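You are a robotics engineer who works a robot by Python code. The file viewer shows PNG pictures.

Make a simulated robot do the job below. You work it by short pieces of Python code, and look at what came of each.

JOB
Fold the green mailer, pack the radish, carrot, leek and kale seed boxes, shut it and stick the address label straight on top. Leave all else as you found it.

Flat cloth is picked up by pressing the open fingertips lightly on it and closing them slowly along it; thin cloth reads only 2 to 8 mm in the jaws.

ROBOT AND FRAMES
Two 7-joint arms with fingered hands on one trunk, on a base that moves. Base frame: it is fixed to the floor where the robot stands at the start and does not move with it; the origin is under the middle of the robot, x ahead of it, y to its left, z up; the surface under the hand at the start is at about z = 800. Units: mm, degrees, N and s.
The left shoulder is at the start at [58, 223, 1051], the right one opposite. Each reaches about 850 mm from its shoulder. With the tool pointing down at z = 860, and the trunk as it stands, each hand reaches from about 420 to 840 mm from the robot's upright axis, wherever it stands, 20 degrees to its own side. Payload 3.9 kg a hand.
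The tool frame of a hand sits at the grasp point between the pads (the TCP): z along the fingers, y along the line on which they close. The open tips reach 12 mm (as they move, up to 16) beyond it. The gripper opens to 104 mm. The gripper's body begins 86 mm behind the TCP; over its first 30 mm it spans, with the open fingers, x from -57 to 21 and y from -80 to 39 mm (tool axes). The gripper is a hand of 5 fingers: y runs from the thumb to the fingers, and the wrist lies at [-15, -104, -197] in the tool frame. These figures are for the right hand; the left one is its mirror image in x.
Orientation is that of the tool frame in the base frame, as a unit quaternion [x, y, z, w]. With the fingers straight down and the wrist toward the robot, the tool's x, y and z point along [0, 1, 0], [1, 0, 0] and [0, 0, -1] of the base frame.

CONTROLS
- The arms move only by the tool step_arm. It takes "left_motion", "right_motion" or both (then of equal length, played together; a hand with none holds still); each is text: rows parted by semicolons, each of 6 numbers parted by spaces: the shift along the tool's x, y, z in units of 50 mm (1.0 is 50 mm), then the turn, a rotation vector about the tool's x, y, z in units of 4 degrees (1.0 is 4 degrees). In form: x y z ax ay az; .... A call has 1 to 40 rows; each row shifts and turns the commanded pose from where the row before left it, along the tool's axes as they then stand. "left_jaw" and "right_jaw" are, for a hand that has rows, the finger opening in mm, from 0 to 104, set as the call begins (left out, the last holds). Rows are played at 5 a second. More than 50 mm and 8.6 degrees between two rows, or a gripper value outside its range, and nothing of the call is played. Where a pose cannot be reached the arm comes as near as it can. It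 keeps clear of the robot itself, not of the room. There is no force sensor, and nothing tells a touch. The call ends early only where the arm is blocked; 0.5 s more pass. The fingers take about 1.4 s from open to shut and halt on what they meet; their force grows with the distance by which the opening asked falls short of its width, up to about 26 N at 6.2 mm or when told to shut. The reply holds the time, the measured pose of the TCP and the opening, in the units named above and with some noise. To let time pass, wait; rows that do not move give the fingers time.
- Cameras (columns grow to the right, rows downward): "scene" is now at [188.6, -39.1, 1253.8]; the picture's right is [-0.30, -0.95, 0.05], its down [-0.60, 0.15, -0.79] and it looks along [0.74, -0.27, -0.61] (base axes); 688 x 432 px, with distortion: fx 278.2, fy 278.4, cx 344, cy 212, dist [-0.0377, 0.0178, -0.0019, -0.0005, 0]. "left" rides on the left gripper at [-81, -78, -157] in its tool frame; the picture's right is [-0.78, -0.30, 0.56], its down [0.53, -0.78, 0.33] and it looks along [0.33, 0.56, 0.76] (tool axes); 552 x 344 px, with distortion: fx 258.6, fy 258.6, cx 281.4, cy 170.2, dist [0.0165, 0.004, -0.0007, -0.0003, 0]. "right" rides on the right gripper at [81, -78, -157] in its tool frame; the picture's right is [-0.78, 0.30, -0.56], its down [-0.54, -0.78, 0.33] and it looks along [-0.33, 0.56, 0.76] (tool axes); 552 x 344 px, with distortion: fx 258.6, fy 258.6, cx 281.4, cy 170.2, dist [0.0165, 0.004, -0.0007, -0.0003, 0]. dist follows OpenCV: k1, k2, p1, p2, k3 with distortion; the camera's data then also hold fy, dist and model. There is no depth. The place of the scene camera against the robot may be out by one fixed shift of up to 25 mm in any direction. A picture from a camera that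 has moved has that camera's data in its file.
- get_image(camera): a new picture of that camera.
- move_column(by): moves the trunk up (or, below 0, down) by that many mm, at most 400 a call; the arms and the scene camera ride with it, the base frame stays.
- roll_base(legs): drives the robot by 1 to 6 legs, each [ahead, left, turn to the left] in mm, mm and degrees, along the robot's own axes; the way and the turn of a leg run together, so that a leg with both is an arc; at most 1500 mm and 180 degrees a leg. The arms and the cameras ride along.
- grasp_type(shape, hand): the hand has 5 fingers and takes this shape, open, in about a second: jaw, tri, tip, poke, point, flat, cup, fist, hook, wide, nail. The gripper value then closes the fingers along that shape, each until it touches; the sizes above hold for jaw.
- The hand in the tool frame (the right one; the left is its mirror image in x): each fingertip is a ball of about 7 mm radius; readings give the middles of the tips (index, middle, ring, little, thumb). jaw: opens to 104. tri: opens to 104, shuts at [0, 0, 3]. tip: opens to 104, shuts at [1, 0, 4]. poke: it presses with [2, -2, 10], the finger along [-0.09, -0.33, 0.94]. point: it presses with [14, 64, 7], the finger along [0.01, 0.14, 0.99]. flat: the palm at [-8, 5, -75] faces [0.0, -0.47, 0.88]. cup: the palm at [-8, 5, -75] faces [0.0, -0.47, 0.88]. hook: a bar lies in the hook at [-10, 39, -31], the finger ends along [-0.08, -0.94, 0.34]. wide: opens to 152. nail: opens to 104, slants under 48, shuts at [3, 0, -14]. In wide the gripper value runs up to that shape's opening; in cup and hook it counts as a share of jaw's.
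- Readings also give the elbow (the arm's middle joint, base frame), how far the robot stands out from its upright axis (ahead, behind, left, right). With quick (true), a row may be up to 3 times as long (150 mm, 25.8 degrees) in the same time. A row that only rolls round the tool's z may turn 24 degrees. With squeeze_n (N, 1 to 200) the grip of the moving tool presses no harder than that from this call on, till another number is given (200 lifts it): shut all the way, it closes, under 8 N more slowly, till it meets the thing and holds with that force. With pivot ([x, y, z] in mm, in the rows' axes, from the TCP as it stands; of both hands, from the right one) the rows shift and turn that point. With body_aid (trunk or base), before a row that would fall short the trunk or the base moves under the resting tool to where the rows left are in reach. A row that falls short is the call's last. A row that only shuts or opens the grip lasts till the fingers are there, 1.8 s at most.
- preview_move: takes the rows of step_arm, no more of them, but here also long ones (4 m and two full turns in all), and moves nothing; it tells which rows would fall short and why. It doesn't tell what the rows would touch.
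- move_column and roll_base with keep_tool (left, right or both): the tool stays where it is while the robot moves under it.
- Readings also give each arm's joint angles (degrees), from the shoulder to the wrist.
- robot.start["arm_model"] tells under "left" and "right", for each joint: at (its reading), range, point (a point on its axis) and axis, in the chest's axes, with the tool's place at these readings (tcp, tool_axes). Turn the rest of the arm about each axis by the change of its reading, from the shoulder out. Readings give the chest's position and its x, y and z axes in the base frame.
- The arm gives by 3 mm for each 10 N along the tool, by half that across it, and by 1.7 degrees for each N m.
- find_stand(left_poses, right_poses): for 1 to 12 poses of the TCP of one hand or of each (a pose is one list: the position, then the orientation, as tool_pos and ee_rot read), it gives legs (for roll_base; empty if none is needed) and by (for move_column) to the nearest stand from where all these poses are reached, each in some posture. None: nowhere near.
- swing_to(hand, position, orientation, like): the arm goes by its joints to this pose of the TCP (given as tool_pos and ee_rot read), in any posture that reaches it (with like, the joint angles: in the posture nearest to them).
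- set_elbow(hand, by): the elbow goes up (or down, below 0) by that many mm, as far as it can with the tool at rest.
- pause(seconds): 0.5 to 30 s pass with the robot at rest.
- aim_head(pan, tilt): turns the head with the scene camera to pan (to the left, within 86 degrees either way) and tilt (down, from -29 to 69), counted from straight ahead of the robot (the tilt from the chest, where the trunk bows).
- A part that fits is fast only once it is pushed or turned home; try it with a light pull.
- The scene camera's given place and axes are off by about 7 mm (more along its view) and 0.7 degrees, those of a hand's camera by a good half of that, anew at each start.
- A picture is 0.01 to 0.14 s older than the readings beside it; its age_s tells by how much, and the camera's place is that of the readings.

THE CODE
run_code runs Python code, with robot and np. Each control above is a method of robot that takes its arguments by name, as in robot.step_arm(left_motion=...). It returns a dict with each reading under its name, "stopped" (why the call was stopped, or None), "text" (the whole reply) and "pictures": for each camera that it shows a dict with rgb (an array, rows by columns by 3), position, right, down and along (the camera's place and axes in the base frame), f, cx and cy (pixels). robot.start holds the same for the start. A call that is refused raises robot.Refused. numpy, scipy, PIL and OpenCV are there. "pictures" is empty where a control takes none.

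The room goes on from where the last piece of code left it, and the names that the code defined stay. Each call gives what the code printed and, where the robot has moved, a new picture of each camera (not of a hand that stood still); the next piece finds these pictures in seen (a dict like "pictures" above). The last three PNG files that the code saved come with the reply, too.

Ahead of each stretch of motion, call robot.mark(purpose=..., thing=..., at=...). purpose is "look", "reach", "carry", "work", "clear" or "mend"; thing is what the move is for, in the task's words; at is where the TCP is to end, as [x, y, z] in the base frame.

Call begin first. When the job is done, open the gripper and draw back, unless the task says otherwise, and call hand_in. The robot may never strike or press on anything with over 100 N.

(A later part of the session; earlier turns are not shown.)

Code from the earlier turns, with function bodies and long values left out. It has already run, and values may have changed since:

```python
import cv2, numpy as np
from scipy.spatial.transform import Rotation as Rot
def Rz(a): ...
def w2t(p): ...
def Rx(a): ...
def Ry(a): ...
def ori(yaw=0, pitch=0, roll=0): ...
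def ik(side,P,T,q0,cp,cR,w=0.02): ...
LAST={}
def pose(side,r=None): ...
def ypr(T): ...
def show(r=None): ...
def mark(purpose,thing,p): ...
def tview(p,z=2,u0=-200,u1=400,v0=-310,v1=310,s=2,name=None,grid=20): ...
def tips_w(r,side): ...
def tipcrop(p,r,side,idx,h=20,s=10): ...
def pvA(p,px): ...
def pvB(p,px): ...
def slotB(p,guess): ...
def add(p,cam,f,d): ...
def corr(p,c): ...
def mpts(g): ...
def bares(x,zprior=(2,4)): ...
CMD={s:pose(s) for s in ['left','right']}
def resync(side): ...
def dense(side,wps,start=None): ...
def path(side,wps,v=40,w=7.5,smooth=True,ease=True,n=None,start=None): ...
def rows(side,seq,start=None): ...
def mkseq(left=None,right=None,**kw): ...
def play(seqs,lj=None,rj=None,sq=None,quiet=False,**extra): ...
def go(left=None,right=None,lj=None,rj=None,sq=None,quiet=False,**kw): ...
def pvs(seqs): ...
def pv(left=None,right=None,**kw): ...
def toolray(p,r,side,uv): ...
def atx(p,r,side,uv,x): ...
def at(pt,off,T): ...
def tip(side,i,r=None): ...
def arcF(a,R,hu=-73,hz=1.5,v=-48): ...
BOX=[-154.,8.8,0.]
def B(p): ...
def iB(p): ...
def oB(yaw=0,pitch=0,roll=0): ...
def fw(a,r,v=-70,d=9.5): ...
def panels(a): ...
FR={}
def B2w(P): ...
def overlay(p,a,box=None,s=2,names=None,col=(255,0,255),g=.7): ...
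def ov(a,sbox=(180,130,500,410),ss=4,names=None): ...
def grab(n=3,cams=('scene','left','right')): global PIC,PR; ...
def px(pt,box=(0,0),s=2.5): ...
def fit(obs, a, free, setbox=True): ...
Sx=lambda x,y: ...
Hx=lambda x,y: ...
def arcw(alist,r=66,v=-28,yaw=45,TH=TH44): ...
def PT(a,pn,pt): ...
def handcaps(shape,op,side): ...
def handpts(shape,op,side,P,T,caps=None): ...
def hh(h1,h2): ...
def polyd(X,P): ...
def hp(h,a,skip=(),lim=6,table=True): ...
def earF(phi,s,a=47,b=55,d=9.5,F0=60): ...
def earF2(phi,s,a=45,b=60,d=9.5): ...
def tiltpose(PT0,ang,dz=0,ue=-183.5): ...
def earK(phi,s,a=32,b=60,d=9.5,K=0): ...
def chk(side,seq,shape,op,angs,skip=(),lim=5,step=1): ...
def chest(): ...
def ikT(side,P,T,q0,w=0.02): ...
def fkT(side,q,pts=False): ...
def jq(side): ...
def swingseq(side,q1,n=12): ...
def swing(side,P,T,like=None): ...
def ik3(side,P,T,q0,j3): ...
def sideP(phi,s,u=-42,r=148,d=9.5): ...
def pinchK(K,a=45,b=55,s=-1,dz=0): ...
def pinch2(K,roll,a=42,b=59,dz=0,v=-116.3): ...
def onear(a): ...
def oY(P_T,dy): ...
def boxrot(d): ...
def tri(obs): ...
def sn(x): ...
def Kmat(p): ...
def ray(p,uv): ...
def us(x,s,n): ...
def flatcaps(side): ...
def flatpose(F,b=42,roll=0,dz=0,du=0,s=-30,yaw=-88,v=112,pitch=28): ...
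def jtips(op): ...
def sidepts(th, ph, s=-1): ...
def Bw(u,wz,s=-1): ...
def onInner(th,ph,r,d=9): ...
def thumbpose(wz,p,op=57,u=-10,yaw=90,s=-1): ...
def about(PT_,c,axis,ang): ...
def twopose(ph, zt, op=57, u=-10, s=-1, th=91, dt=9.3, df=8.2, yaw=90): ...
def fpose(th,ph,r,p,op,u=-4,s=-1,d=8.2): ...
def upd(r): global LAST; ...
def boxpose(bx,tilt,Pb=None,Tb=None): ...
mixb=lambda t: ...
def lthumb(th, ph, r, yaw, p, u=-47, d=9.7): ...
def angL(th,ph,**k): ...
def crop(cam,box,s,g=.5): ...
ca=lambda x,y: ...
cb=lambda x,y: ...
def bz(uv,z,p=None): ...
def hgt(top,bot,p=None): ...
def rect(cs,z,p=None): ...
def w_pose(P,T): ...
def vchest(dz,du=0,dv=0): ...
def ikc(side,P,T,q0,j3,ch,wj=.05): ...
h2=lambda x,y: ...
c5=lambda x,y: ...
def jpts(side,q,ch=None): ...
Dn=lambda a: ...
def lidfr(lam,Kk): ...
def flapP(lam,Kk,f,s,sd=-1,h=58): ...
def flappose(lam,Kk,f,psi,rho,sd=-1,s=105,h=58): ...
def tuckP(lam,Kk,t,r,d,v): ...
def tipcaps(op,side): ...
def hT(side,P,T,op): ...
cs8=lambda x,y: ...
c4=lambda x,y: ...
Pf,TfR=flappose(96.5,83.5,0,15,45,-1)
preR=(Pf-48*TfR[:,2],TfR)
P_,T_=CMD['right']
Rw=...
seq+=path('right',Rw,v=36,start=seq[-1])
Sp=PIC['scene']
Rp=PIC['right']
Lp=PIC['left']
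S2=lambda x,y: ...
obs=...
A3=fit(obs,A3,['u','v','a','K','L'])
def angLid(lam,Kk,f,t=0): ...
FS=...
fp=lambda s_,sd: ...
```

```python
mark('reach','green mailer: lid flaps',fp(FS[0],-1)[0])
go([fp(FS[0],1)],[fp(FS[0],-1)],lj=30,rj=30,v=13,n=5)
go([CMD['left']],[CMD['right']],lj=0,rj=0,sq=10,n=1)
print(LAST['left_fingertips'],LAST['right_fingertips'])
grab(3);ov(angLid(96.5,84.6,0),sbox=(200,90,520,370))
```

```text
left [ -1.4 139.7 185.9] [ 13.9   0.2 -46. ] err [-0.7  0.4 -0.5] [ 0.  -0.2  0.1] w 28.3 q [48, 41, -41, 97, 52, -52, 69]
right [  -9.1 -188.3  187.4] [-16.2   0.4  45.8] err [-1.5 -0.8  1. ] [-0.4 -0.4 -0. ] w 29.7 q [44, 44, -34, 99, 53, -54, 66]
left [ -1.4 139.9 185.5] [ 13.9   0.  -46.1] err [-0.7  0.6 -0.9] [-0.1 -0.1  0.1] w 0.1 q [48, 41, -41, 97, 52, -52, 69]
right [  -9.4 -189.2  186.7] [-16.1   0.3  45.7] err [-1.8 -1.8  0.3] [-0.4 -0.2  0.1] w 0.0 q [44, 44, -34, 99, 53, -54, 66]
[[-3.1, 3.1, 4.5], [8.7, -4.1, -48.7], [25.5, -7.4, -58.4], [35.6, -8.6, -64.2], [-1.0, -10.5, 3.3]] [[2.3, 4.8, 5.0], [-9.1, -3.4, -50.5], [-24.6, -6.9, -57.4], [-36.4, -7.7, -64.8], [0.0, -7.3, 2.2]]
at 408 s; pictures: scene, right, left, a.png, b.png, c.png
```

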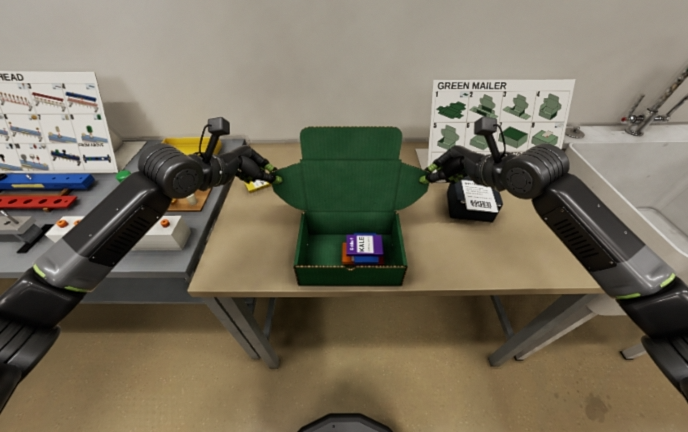

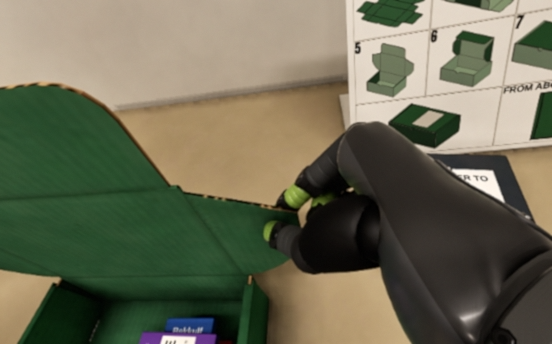

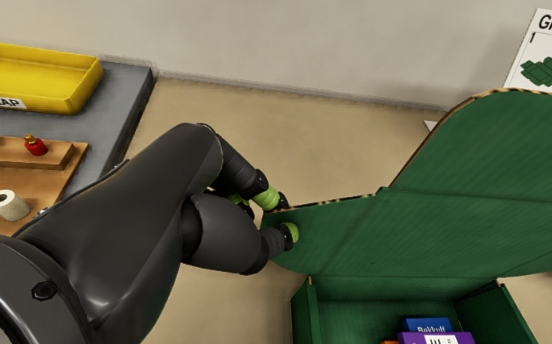

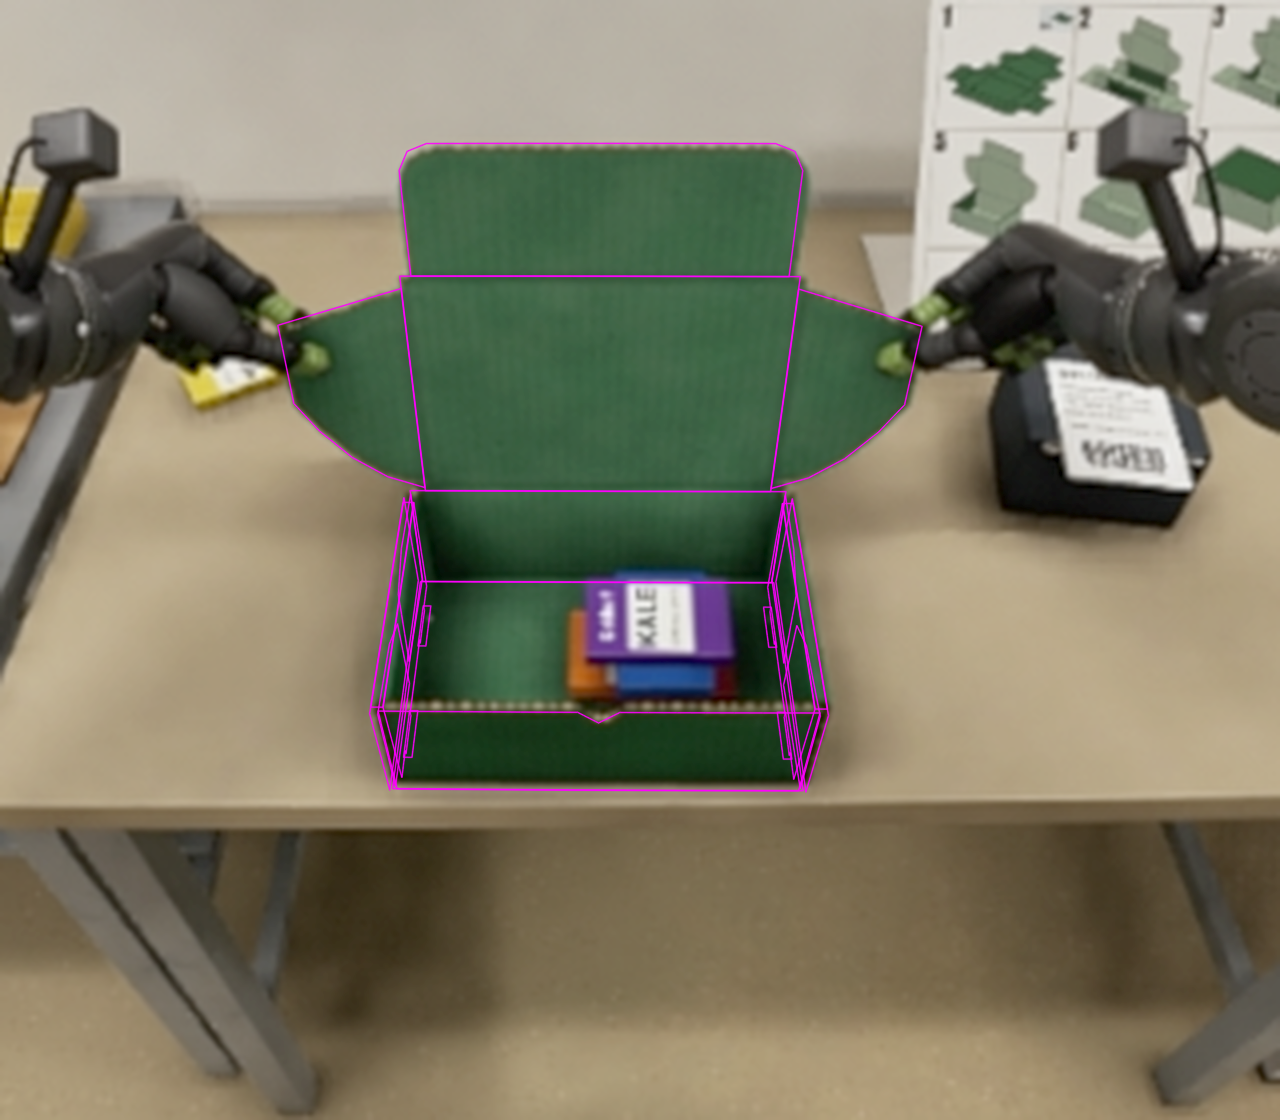

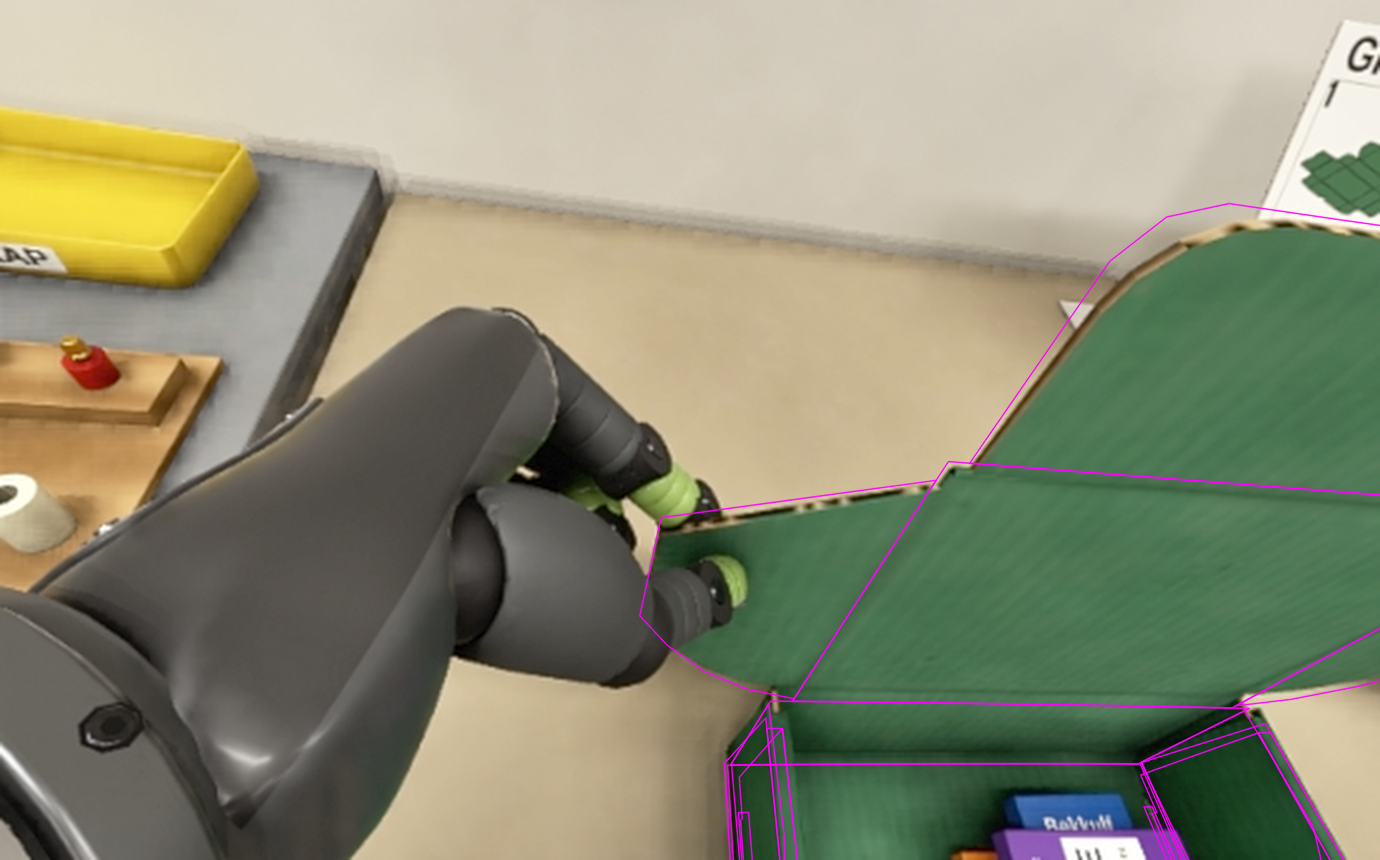

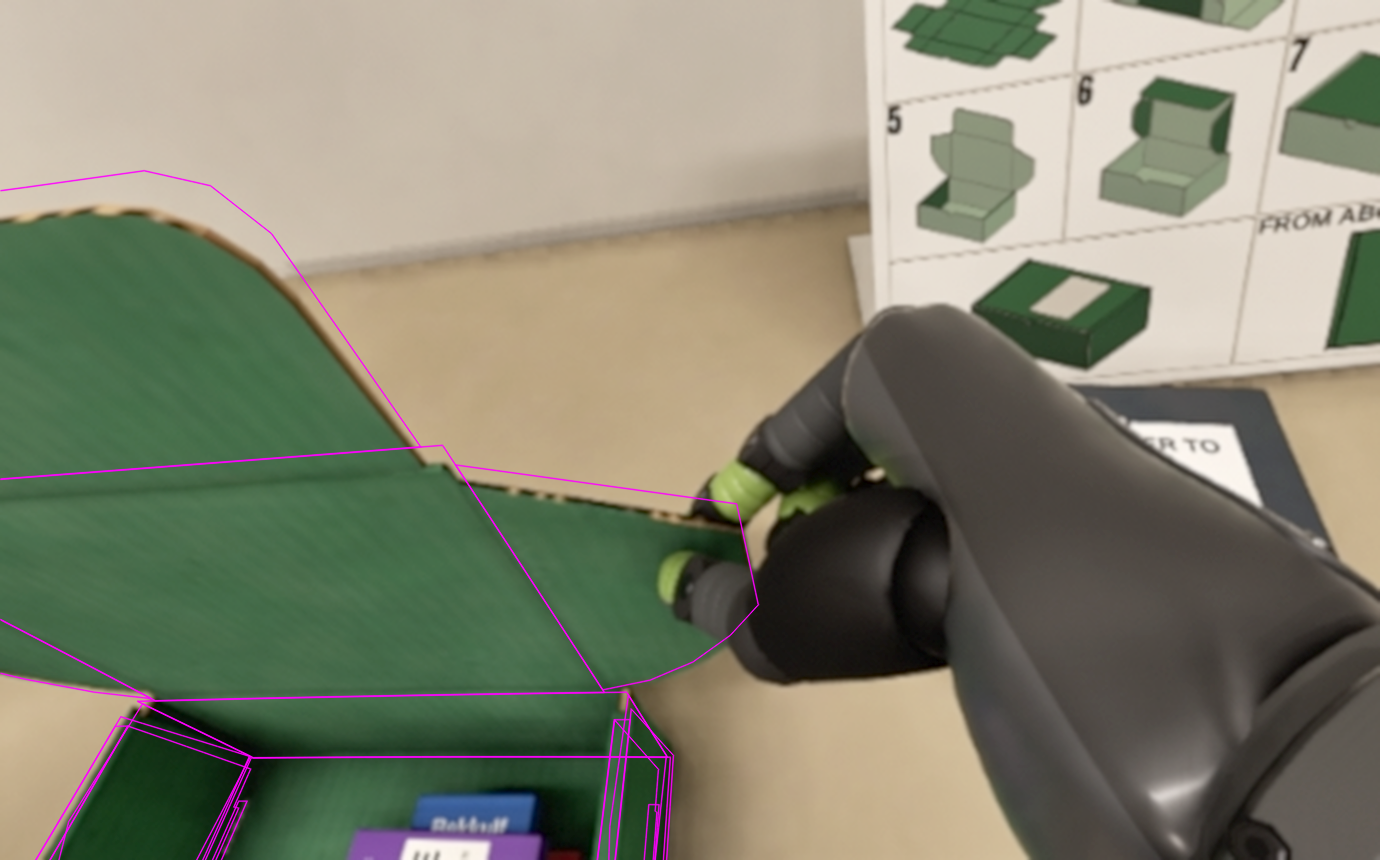

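```python
FS=[(96.5,84.6,0,15),(95.5,84.6,12,22),(94.5,84.6,28,32),(93.5,84.6,46,43),(92.5,84.6,64,53),(91,84.6,82,60),(88,84.6,100,64),(76,84.8,100,64),(64,85,100,64),(52,85,100,64),(38,85.3,100,64)]
mark('work','green mailer: fold the lid flaps in',fp(FS[6],-1)[0])
go([fp(s_,1) for s_ in FS[1:7]],[fp(s_,-1) for s_ in FS[1:7]],v=10,w=4.5)
print(LAST['left_fingertips'][::4],LAST['right_fingertips'][::4])
grab(3);ov(angLid(88,84.6,97),sbox=(200,90,520,370))
```

```text
left [-71.5  81.8 186.7] [ 64.    0.4 -46.5] err [0.6 5.7 1.5] [ 0.1 -0.6  1.2] w 0.1 q [44, 17, -51, 116, -11, -108, 122]
right [ -76.7 -123.9  188.9] [-66.    0.5  46.3] err [-0.5 -2.6  3.7] [-0.3 -0.5 -0.8] w 0.0 q [40, 18, -46, 119, -13, -108, 119]
[[-4.9, 5.7, 4.5], [-5.5, -9.5, 3.5]] [[1.3, 6.9, 5.0], [2.3, -8.0, 3.0]]
at 411 s; pictures: scene, right, left, a.png, b.png, c.png
```

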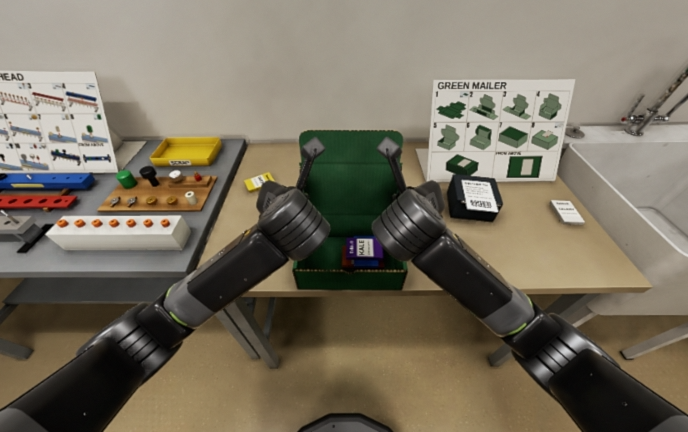

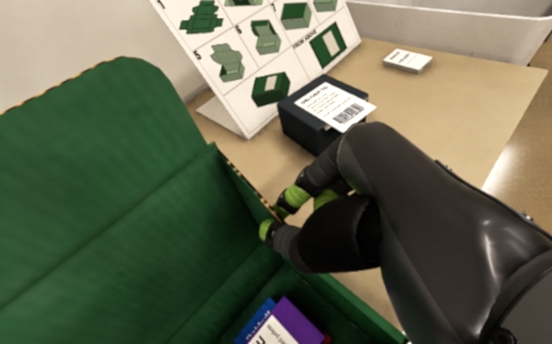

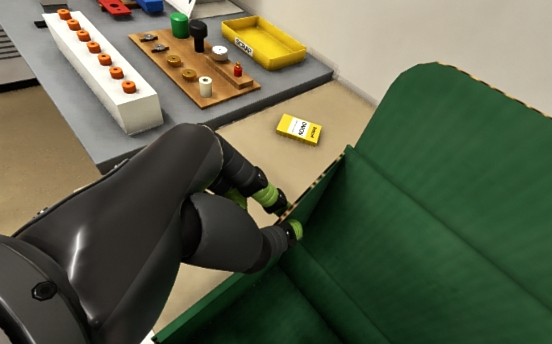

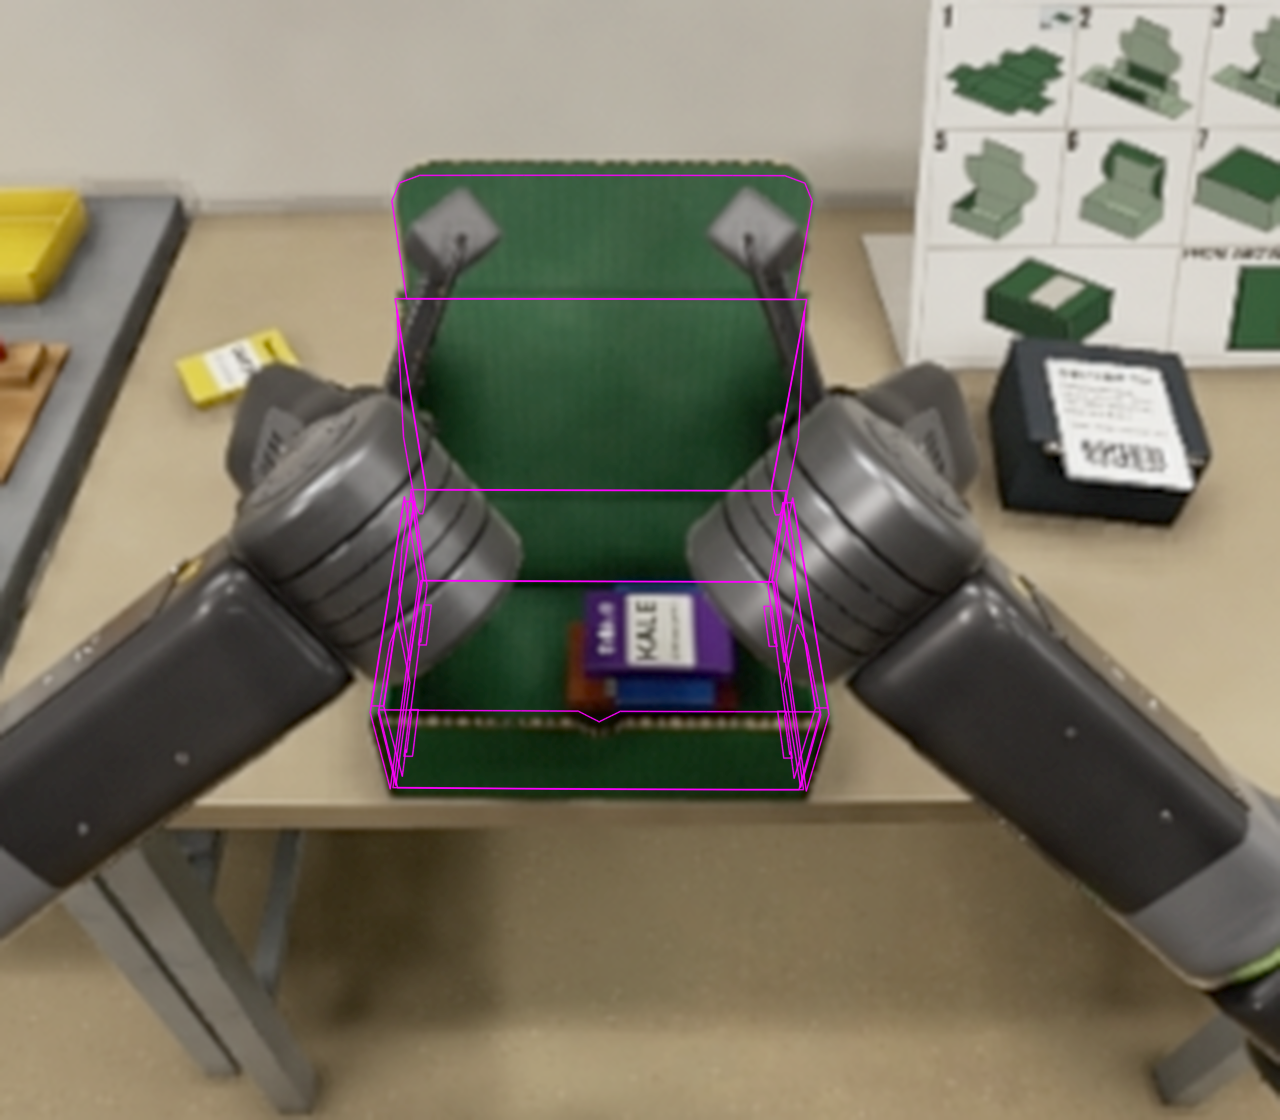

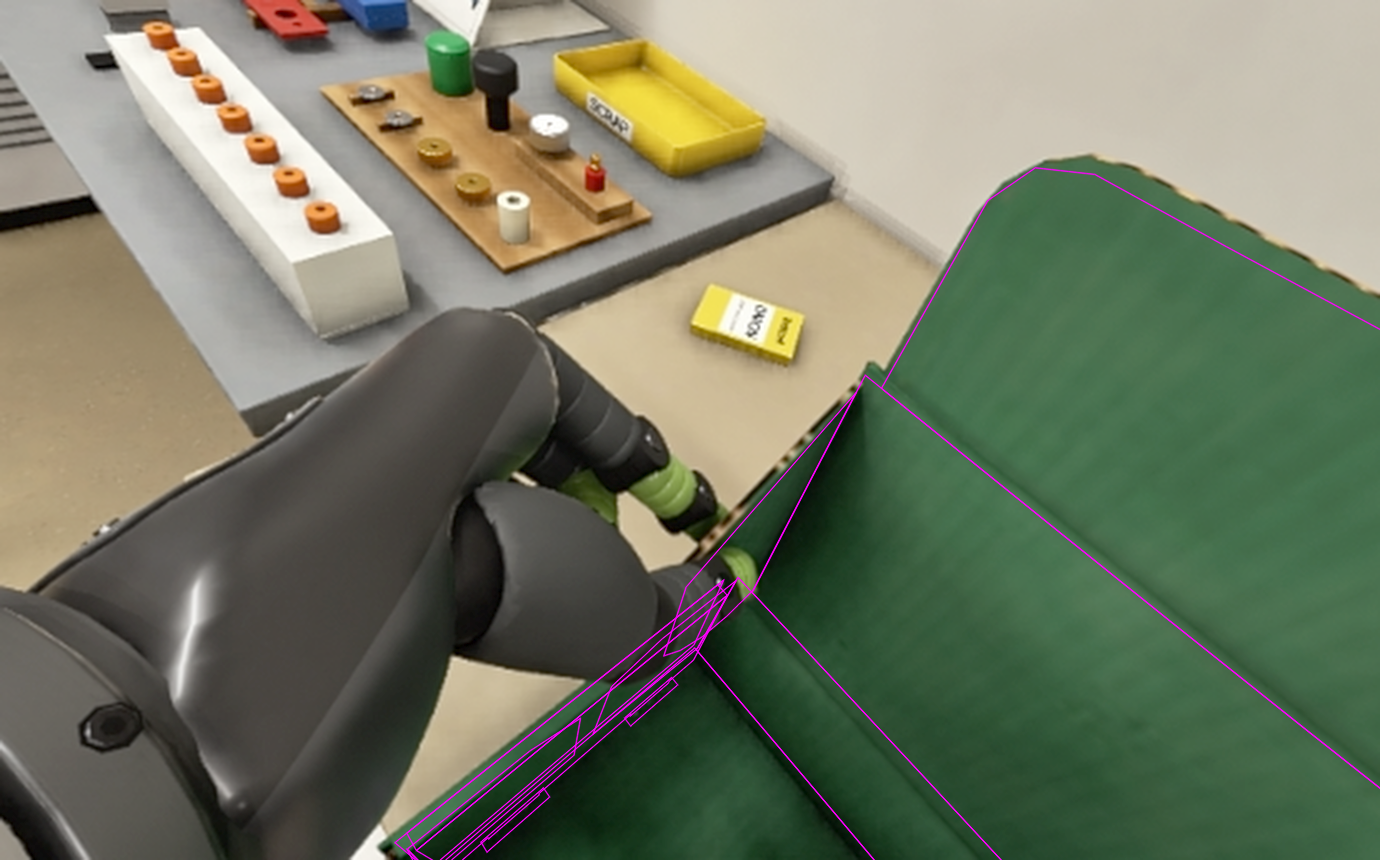

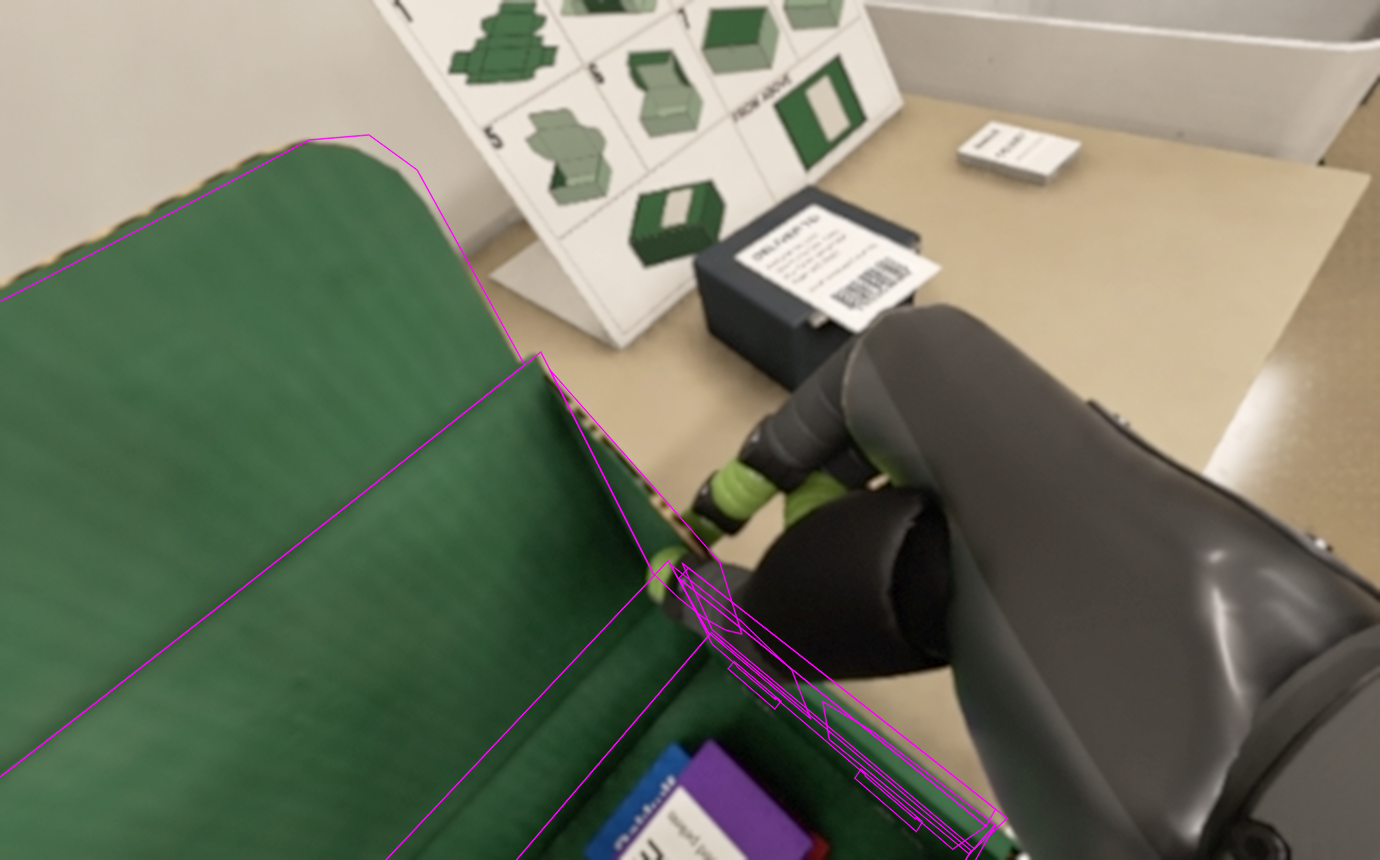

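```python
obs=[('left','L',(306.5,107),Hx(870,363)),('left','fl',(276,178),Hx(690,560)),('left','Sl',(-77.3,200.5),Hx(384,843)),
('right','L',(306.5,-107),Hx(537,356)),('right','fr',(276,-178),Hx(706,556)),
('scene','base',(-77.5,120),S2(391,796)),('scene','base',(-77.5,-120),S2(809,796)),('scene','L',(306.5,107),S2(396,293)),('scene','L',(306.5,-107),S2(808,293)),('scene','F',(-147,0),S2(600,733))]
BOXf=list(BOX)
a_=fit(obs,angLid(88,84.6,97),['u','v','a','L','fl','fr','T'][:6])
print(BOX,[iB(pose(s)[0]+pose(s)[1]@(np.array(LAST[s+'_fingertips'][0])+LAST[s+'_fingertips'][4])/2).round(1) for s in('left','right')])
ov(a_,sbox=(200,90,520,370))
crop('left',(230,130,370,270),7,.6).save('b.png');crop('right',(190,130,330,270),7,.6).save('c.png')
```

```text
{'u': -103.1, 'v': -20.7, 'a': -1.8, 'L': 4.3, 'fl': 94.9, 'fr': 97.7} res [ 1.7  1.3 -0.8  0.9 -0.4  0.1 -1.9 -3.1  0.2  0.3 -1.6 -0.8 -1.2  0.7 -0.3 -0.2 -0.9  0.5 -1.3 -1.3]
[-103.0866581222244, -20.660123546177626, -1.7548625167693261] [array([ 33.6,  99. , 187.7]), array([  33. , -100.1,  187.4])]
at 411 s; pictures: a.png, b.png, c.png
```

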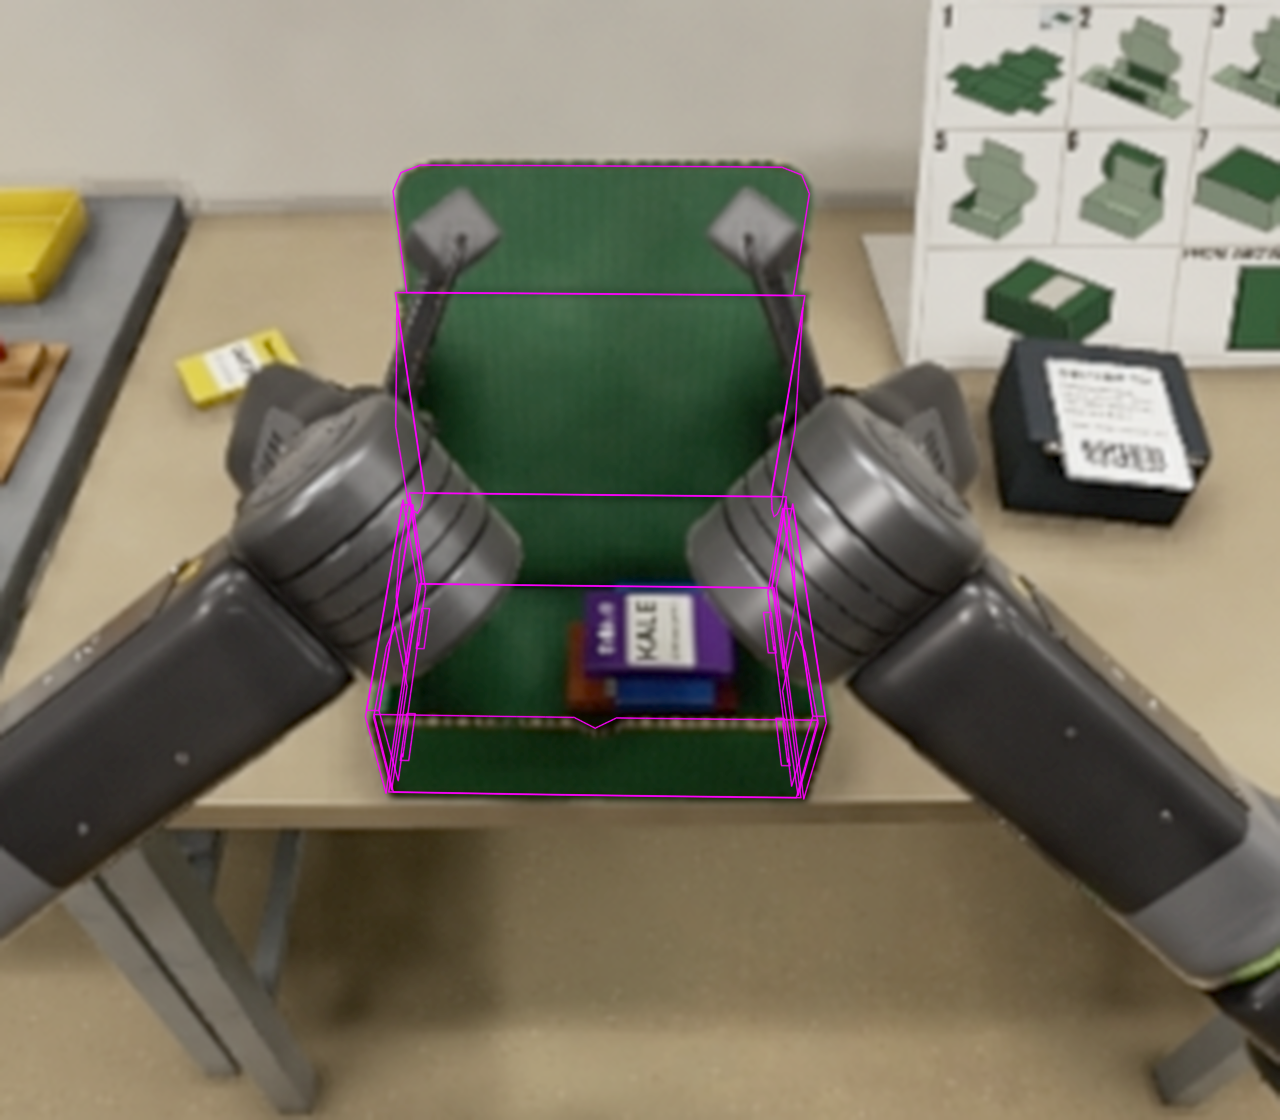

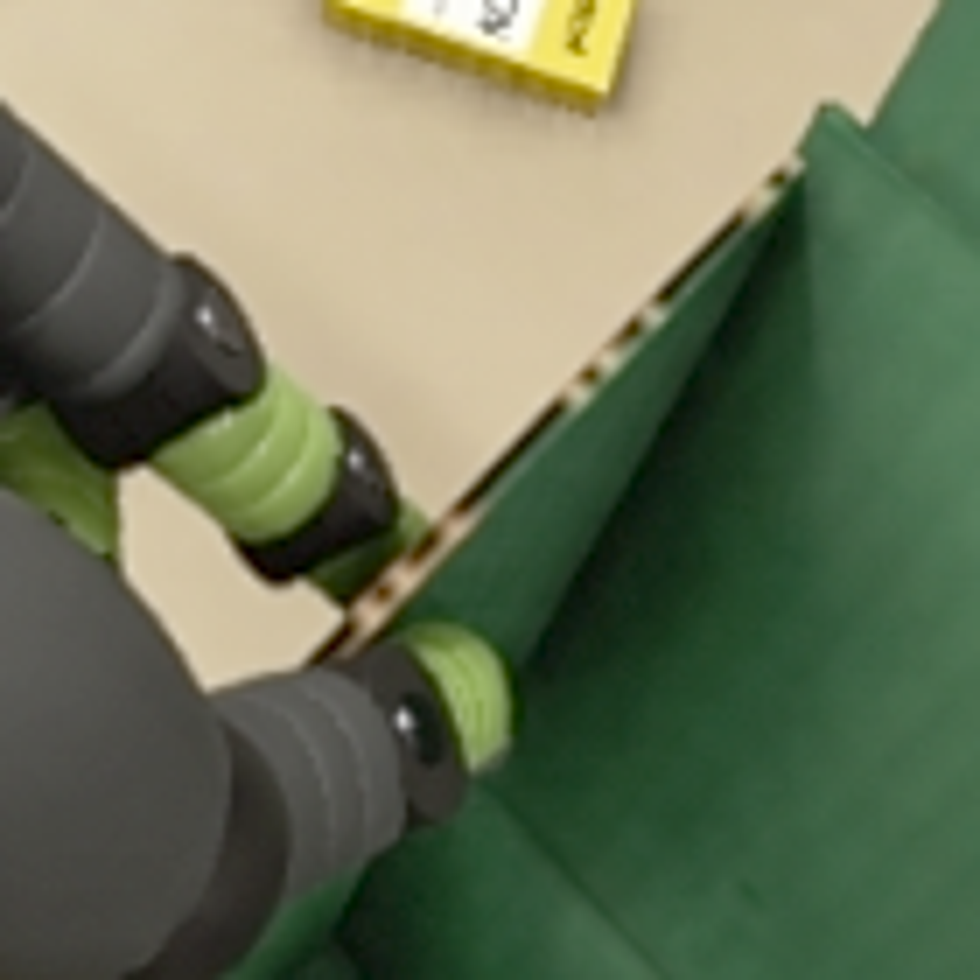

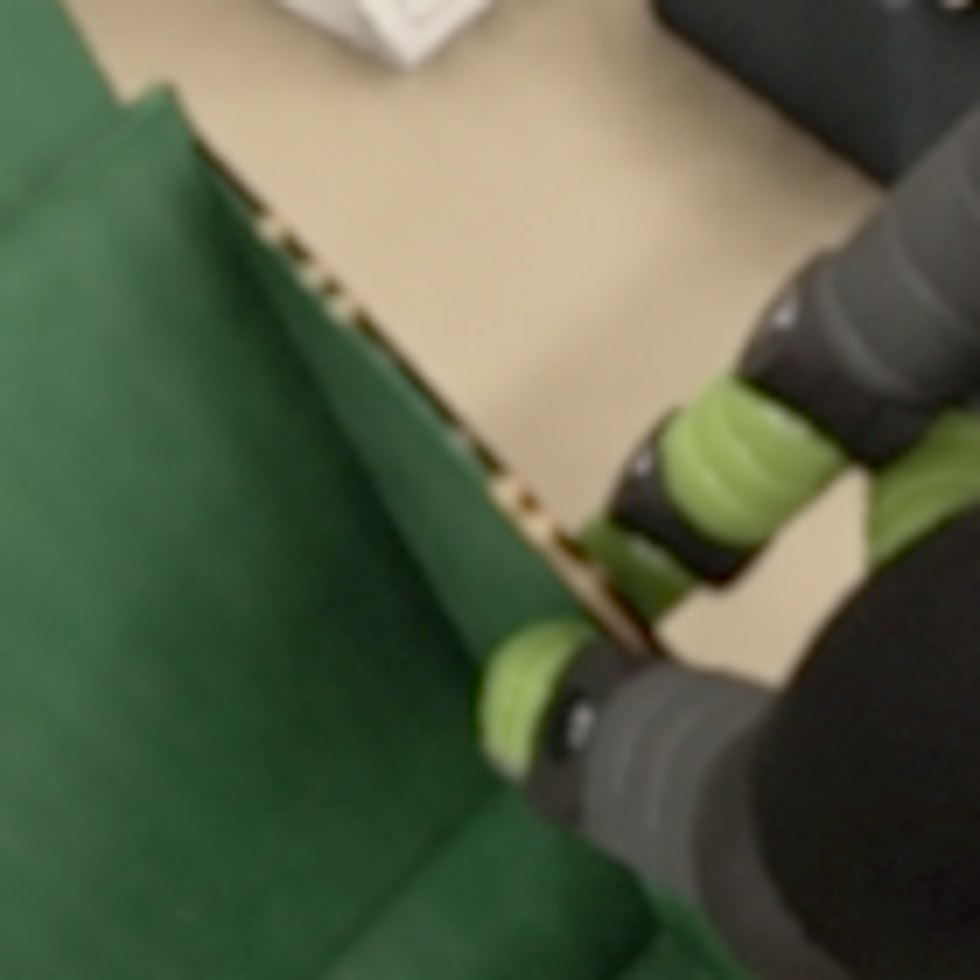

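```python
C0={s:CMD[s] for s in('left','right')};BOXs=list(BOX)
def lower(d,side,du=0,dz=0,dv=0,co=0):
    P,T=C0[side];ax=Rz(BOXs[2])@[0,1,0];H=np.array([BOXs[0],BOXs[1],0])+Rz(BOXs[2])@[84.1,0,81.6]
    pp=P+T@[0,0,3.5]+[0,0,2.5];pp2,_=about((pp,T),H,ax,-d);T2=Rot.from_rotvec(-ax*np.radians(co)).as_matrix()@T
    return at(pp2-[0,0,2.5]+[du,dv*(1 if side=='right' else -1),dz],[0,0,3.5],T2)
LW=[(8,1,-2,.5,1.5),(20,3,-2.5,1,4),(33,6,-2,1,6.5),(44,9,-1.5,1,8.5),(53,11,-1,1,10)]
for w_ in LW:
    b=lower(w_[0],'right',*w_[1:]);print(iB(b[0]).round(0),hh(hT('left',*lower(w_[0],'left',*w_[1:]),2),hT('right',*b,2)))
pv([lower(w_[0],'left',*w_[1:]) for w_ in LW],[lower(w_[0],'right',*w_[1:]) for w_ in LW],v=10,w=4)
mark('work','green mailer: lower the lid with the flaps inside',lower(53,'right')[0])
go([lower(w_[0],'left',*w_[1:]) for w_ in LW[:3]],[lower(w_[0],'right',*w_[1:]) for w_ in LW[:3]],v=10,w=4)
BOX[0]+=5
grab(3);ov(angLid(58,85,97),sbox=(200,90,520,370))
```

```text
[ 17. -99. 175.] (43, 'wrist', 'wrist')
[  0. -99. 158.] (42, 'wrist', 'wrist')
[-12. -99. 138.] (42, 'wrist', 'wrist')
[-19. -99. 118.] (42, 'wrist', 'wrist')
[-22. -98. 101.] (42, 'wrist', 'wrist')
12 rows: every row is in reach
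left fingertips at the last pose, as now bent (base frame): [[542.0, 31.0, 901.0], [491.0, 65.0, 925.0], [480.0, 75.0, 916.0], [473.0, 83.0, 909.0], [530.0, 21.0, 901.0]]
right fingertips at the last pose, as now bent (base frame): [[471.0, -162.0, 901.0], [412.0, -157.0, 928.0], [398.0, -158.0, 918.0], [386.0, -159.0, 912.0], [469.0, -147.0, 902.0]]
left [-116.5   80.4  141.5] [ 63.8   3.  -52.6] err [-2.5  3.8  4.6] [-0.1 -0.7  0.8] w 0.1 q [33, 21, -59, 121, -24, -102, 131]
right [-122.1 -122.1  143.3] [-66.2   3.4  52.5] err [-3.6 -3.3  5.4] [-0.2 -0.8 -0.9] w 0.0 q [29, 23, -54, 124, -25, -101, 128]
at 413 s; pictures: scene, right, left, a.png, b.png, c.png
```

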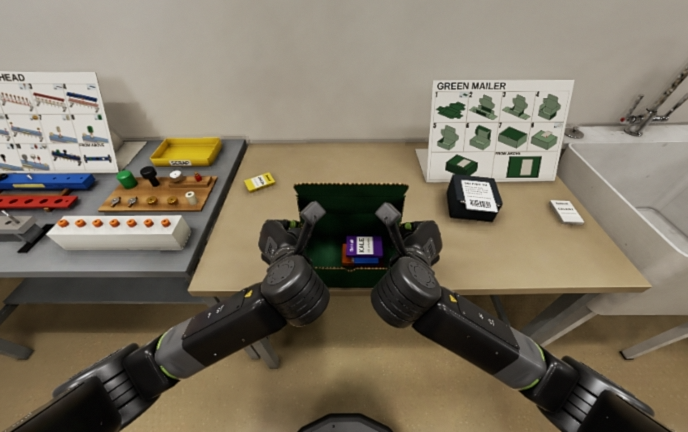

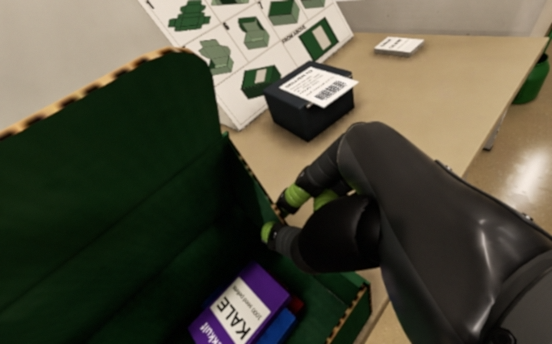

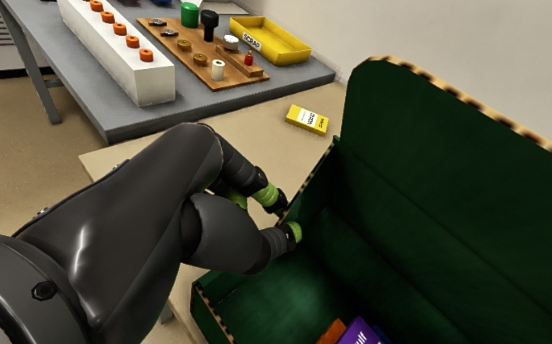

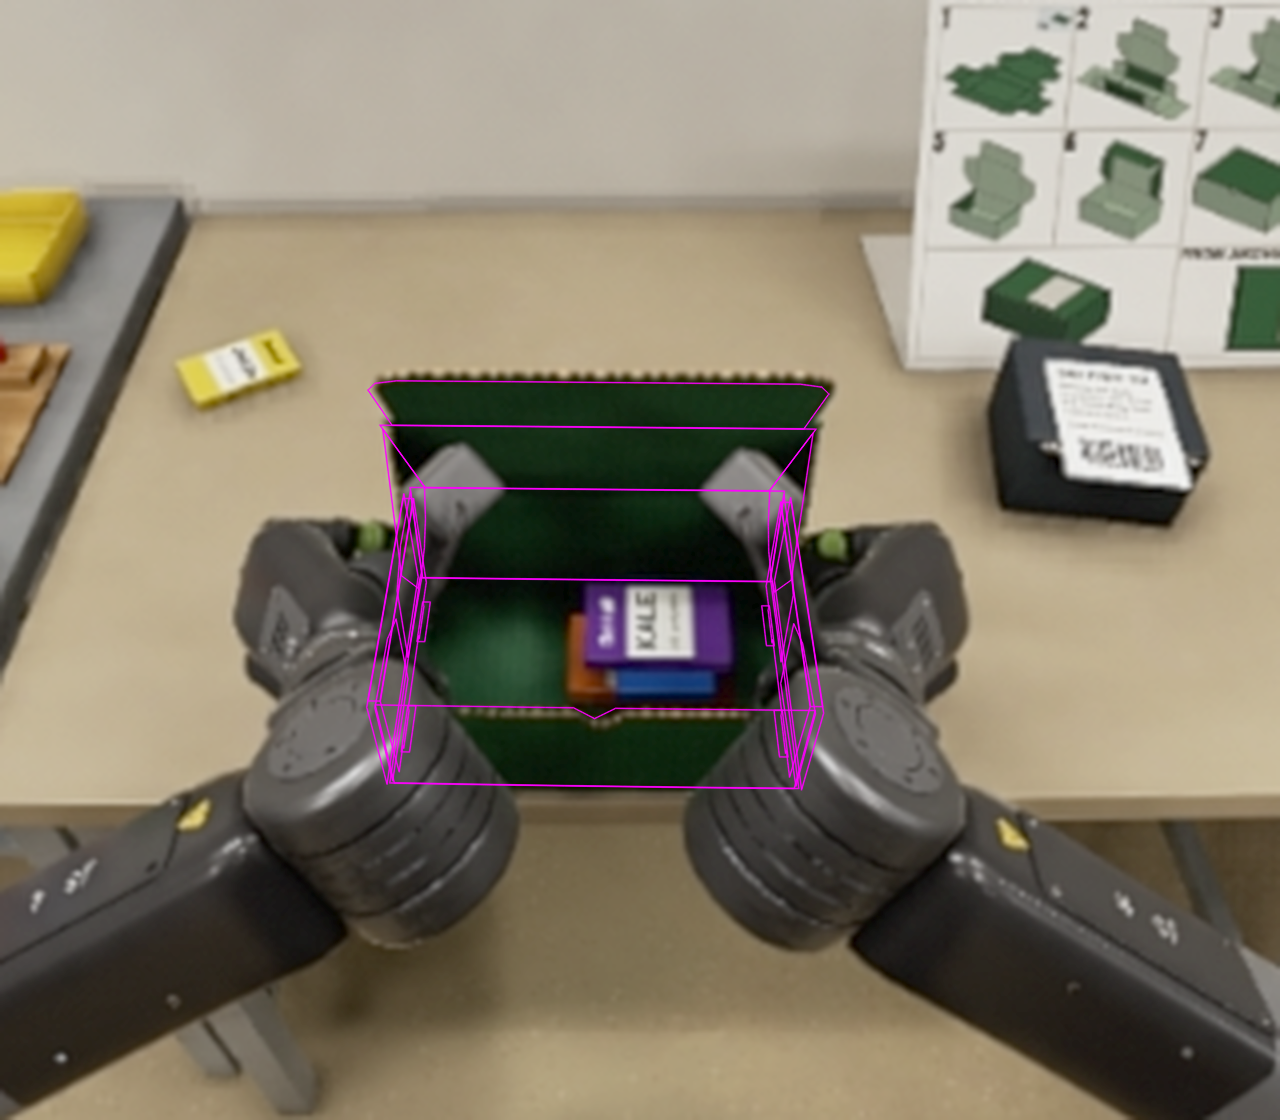

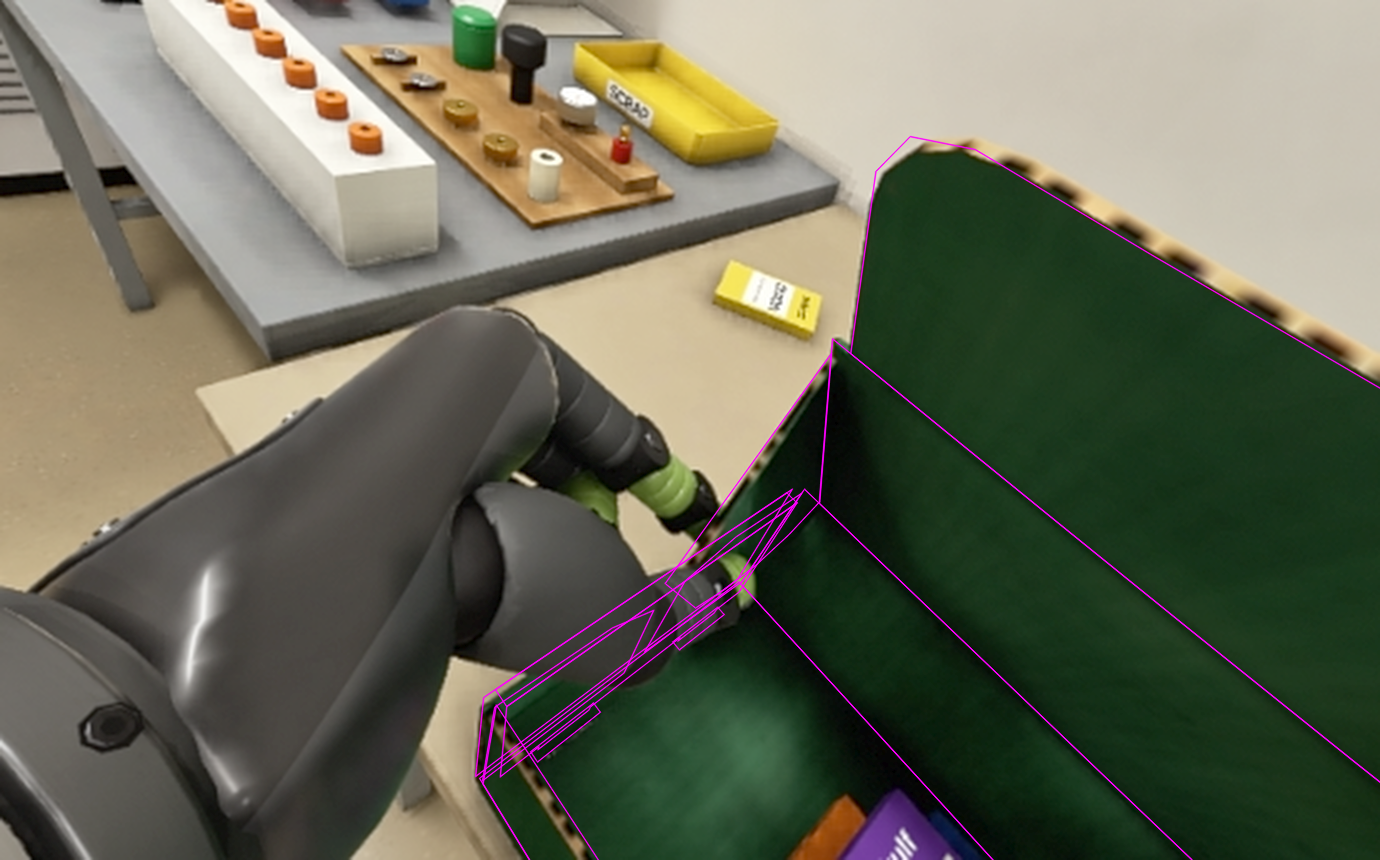

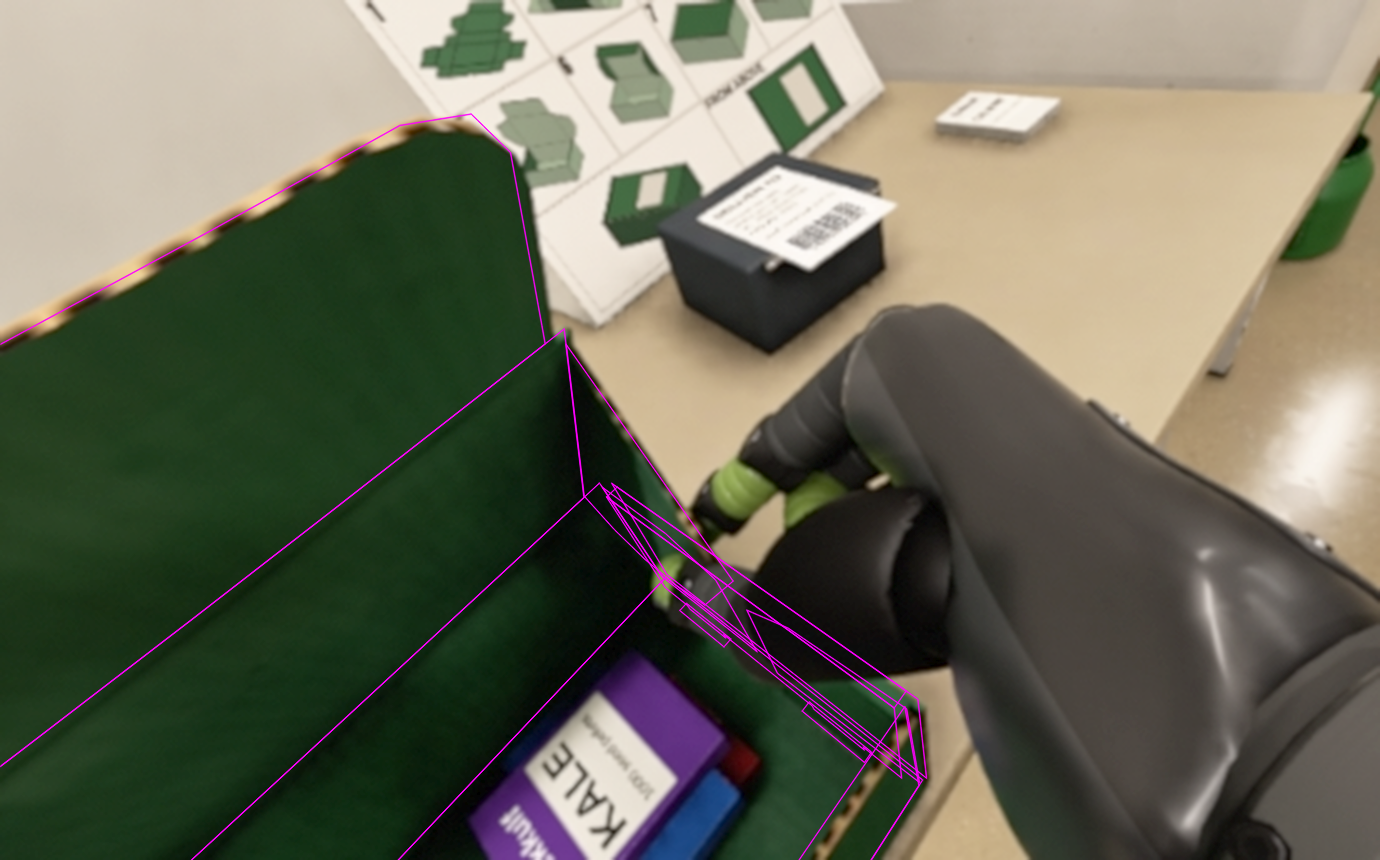

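```python
LW2=[(44,10,-2,1,8.5),(54.5,13,-2,1,10)]
go([lower(w_[0],'left',*w_[1:]) for w_ in LW2],[lower(w_[0],'right',*w_[1:]) for w_ in LW2],v=9,w=4)
BOX[0]+=5
grab(3);ov(angLid(37,85,97),sbox=(200,90,520,370))
```

```text
left [-122.4   80.3  101.4] [ 63.9   4.4 -55.5] err [-1.2  3.3  5.9] [-0.1 -0.5  0.7] w 0.1 q [29, 23, -63, 117, -31, -96, 138]
right [-128.6 -122.8  102.1] [-66.2   4.6  55.6] err [-2.4 -4.4  5.1] [ 0.1 -0.6 -0.6] w 0.0 q [24, 26, -58, 120, -32, -94, 136]
at 415 s; pictures: scene, right, left, a.png, b.png, c.png
```

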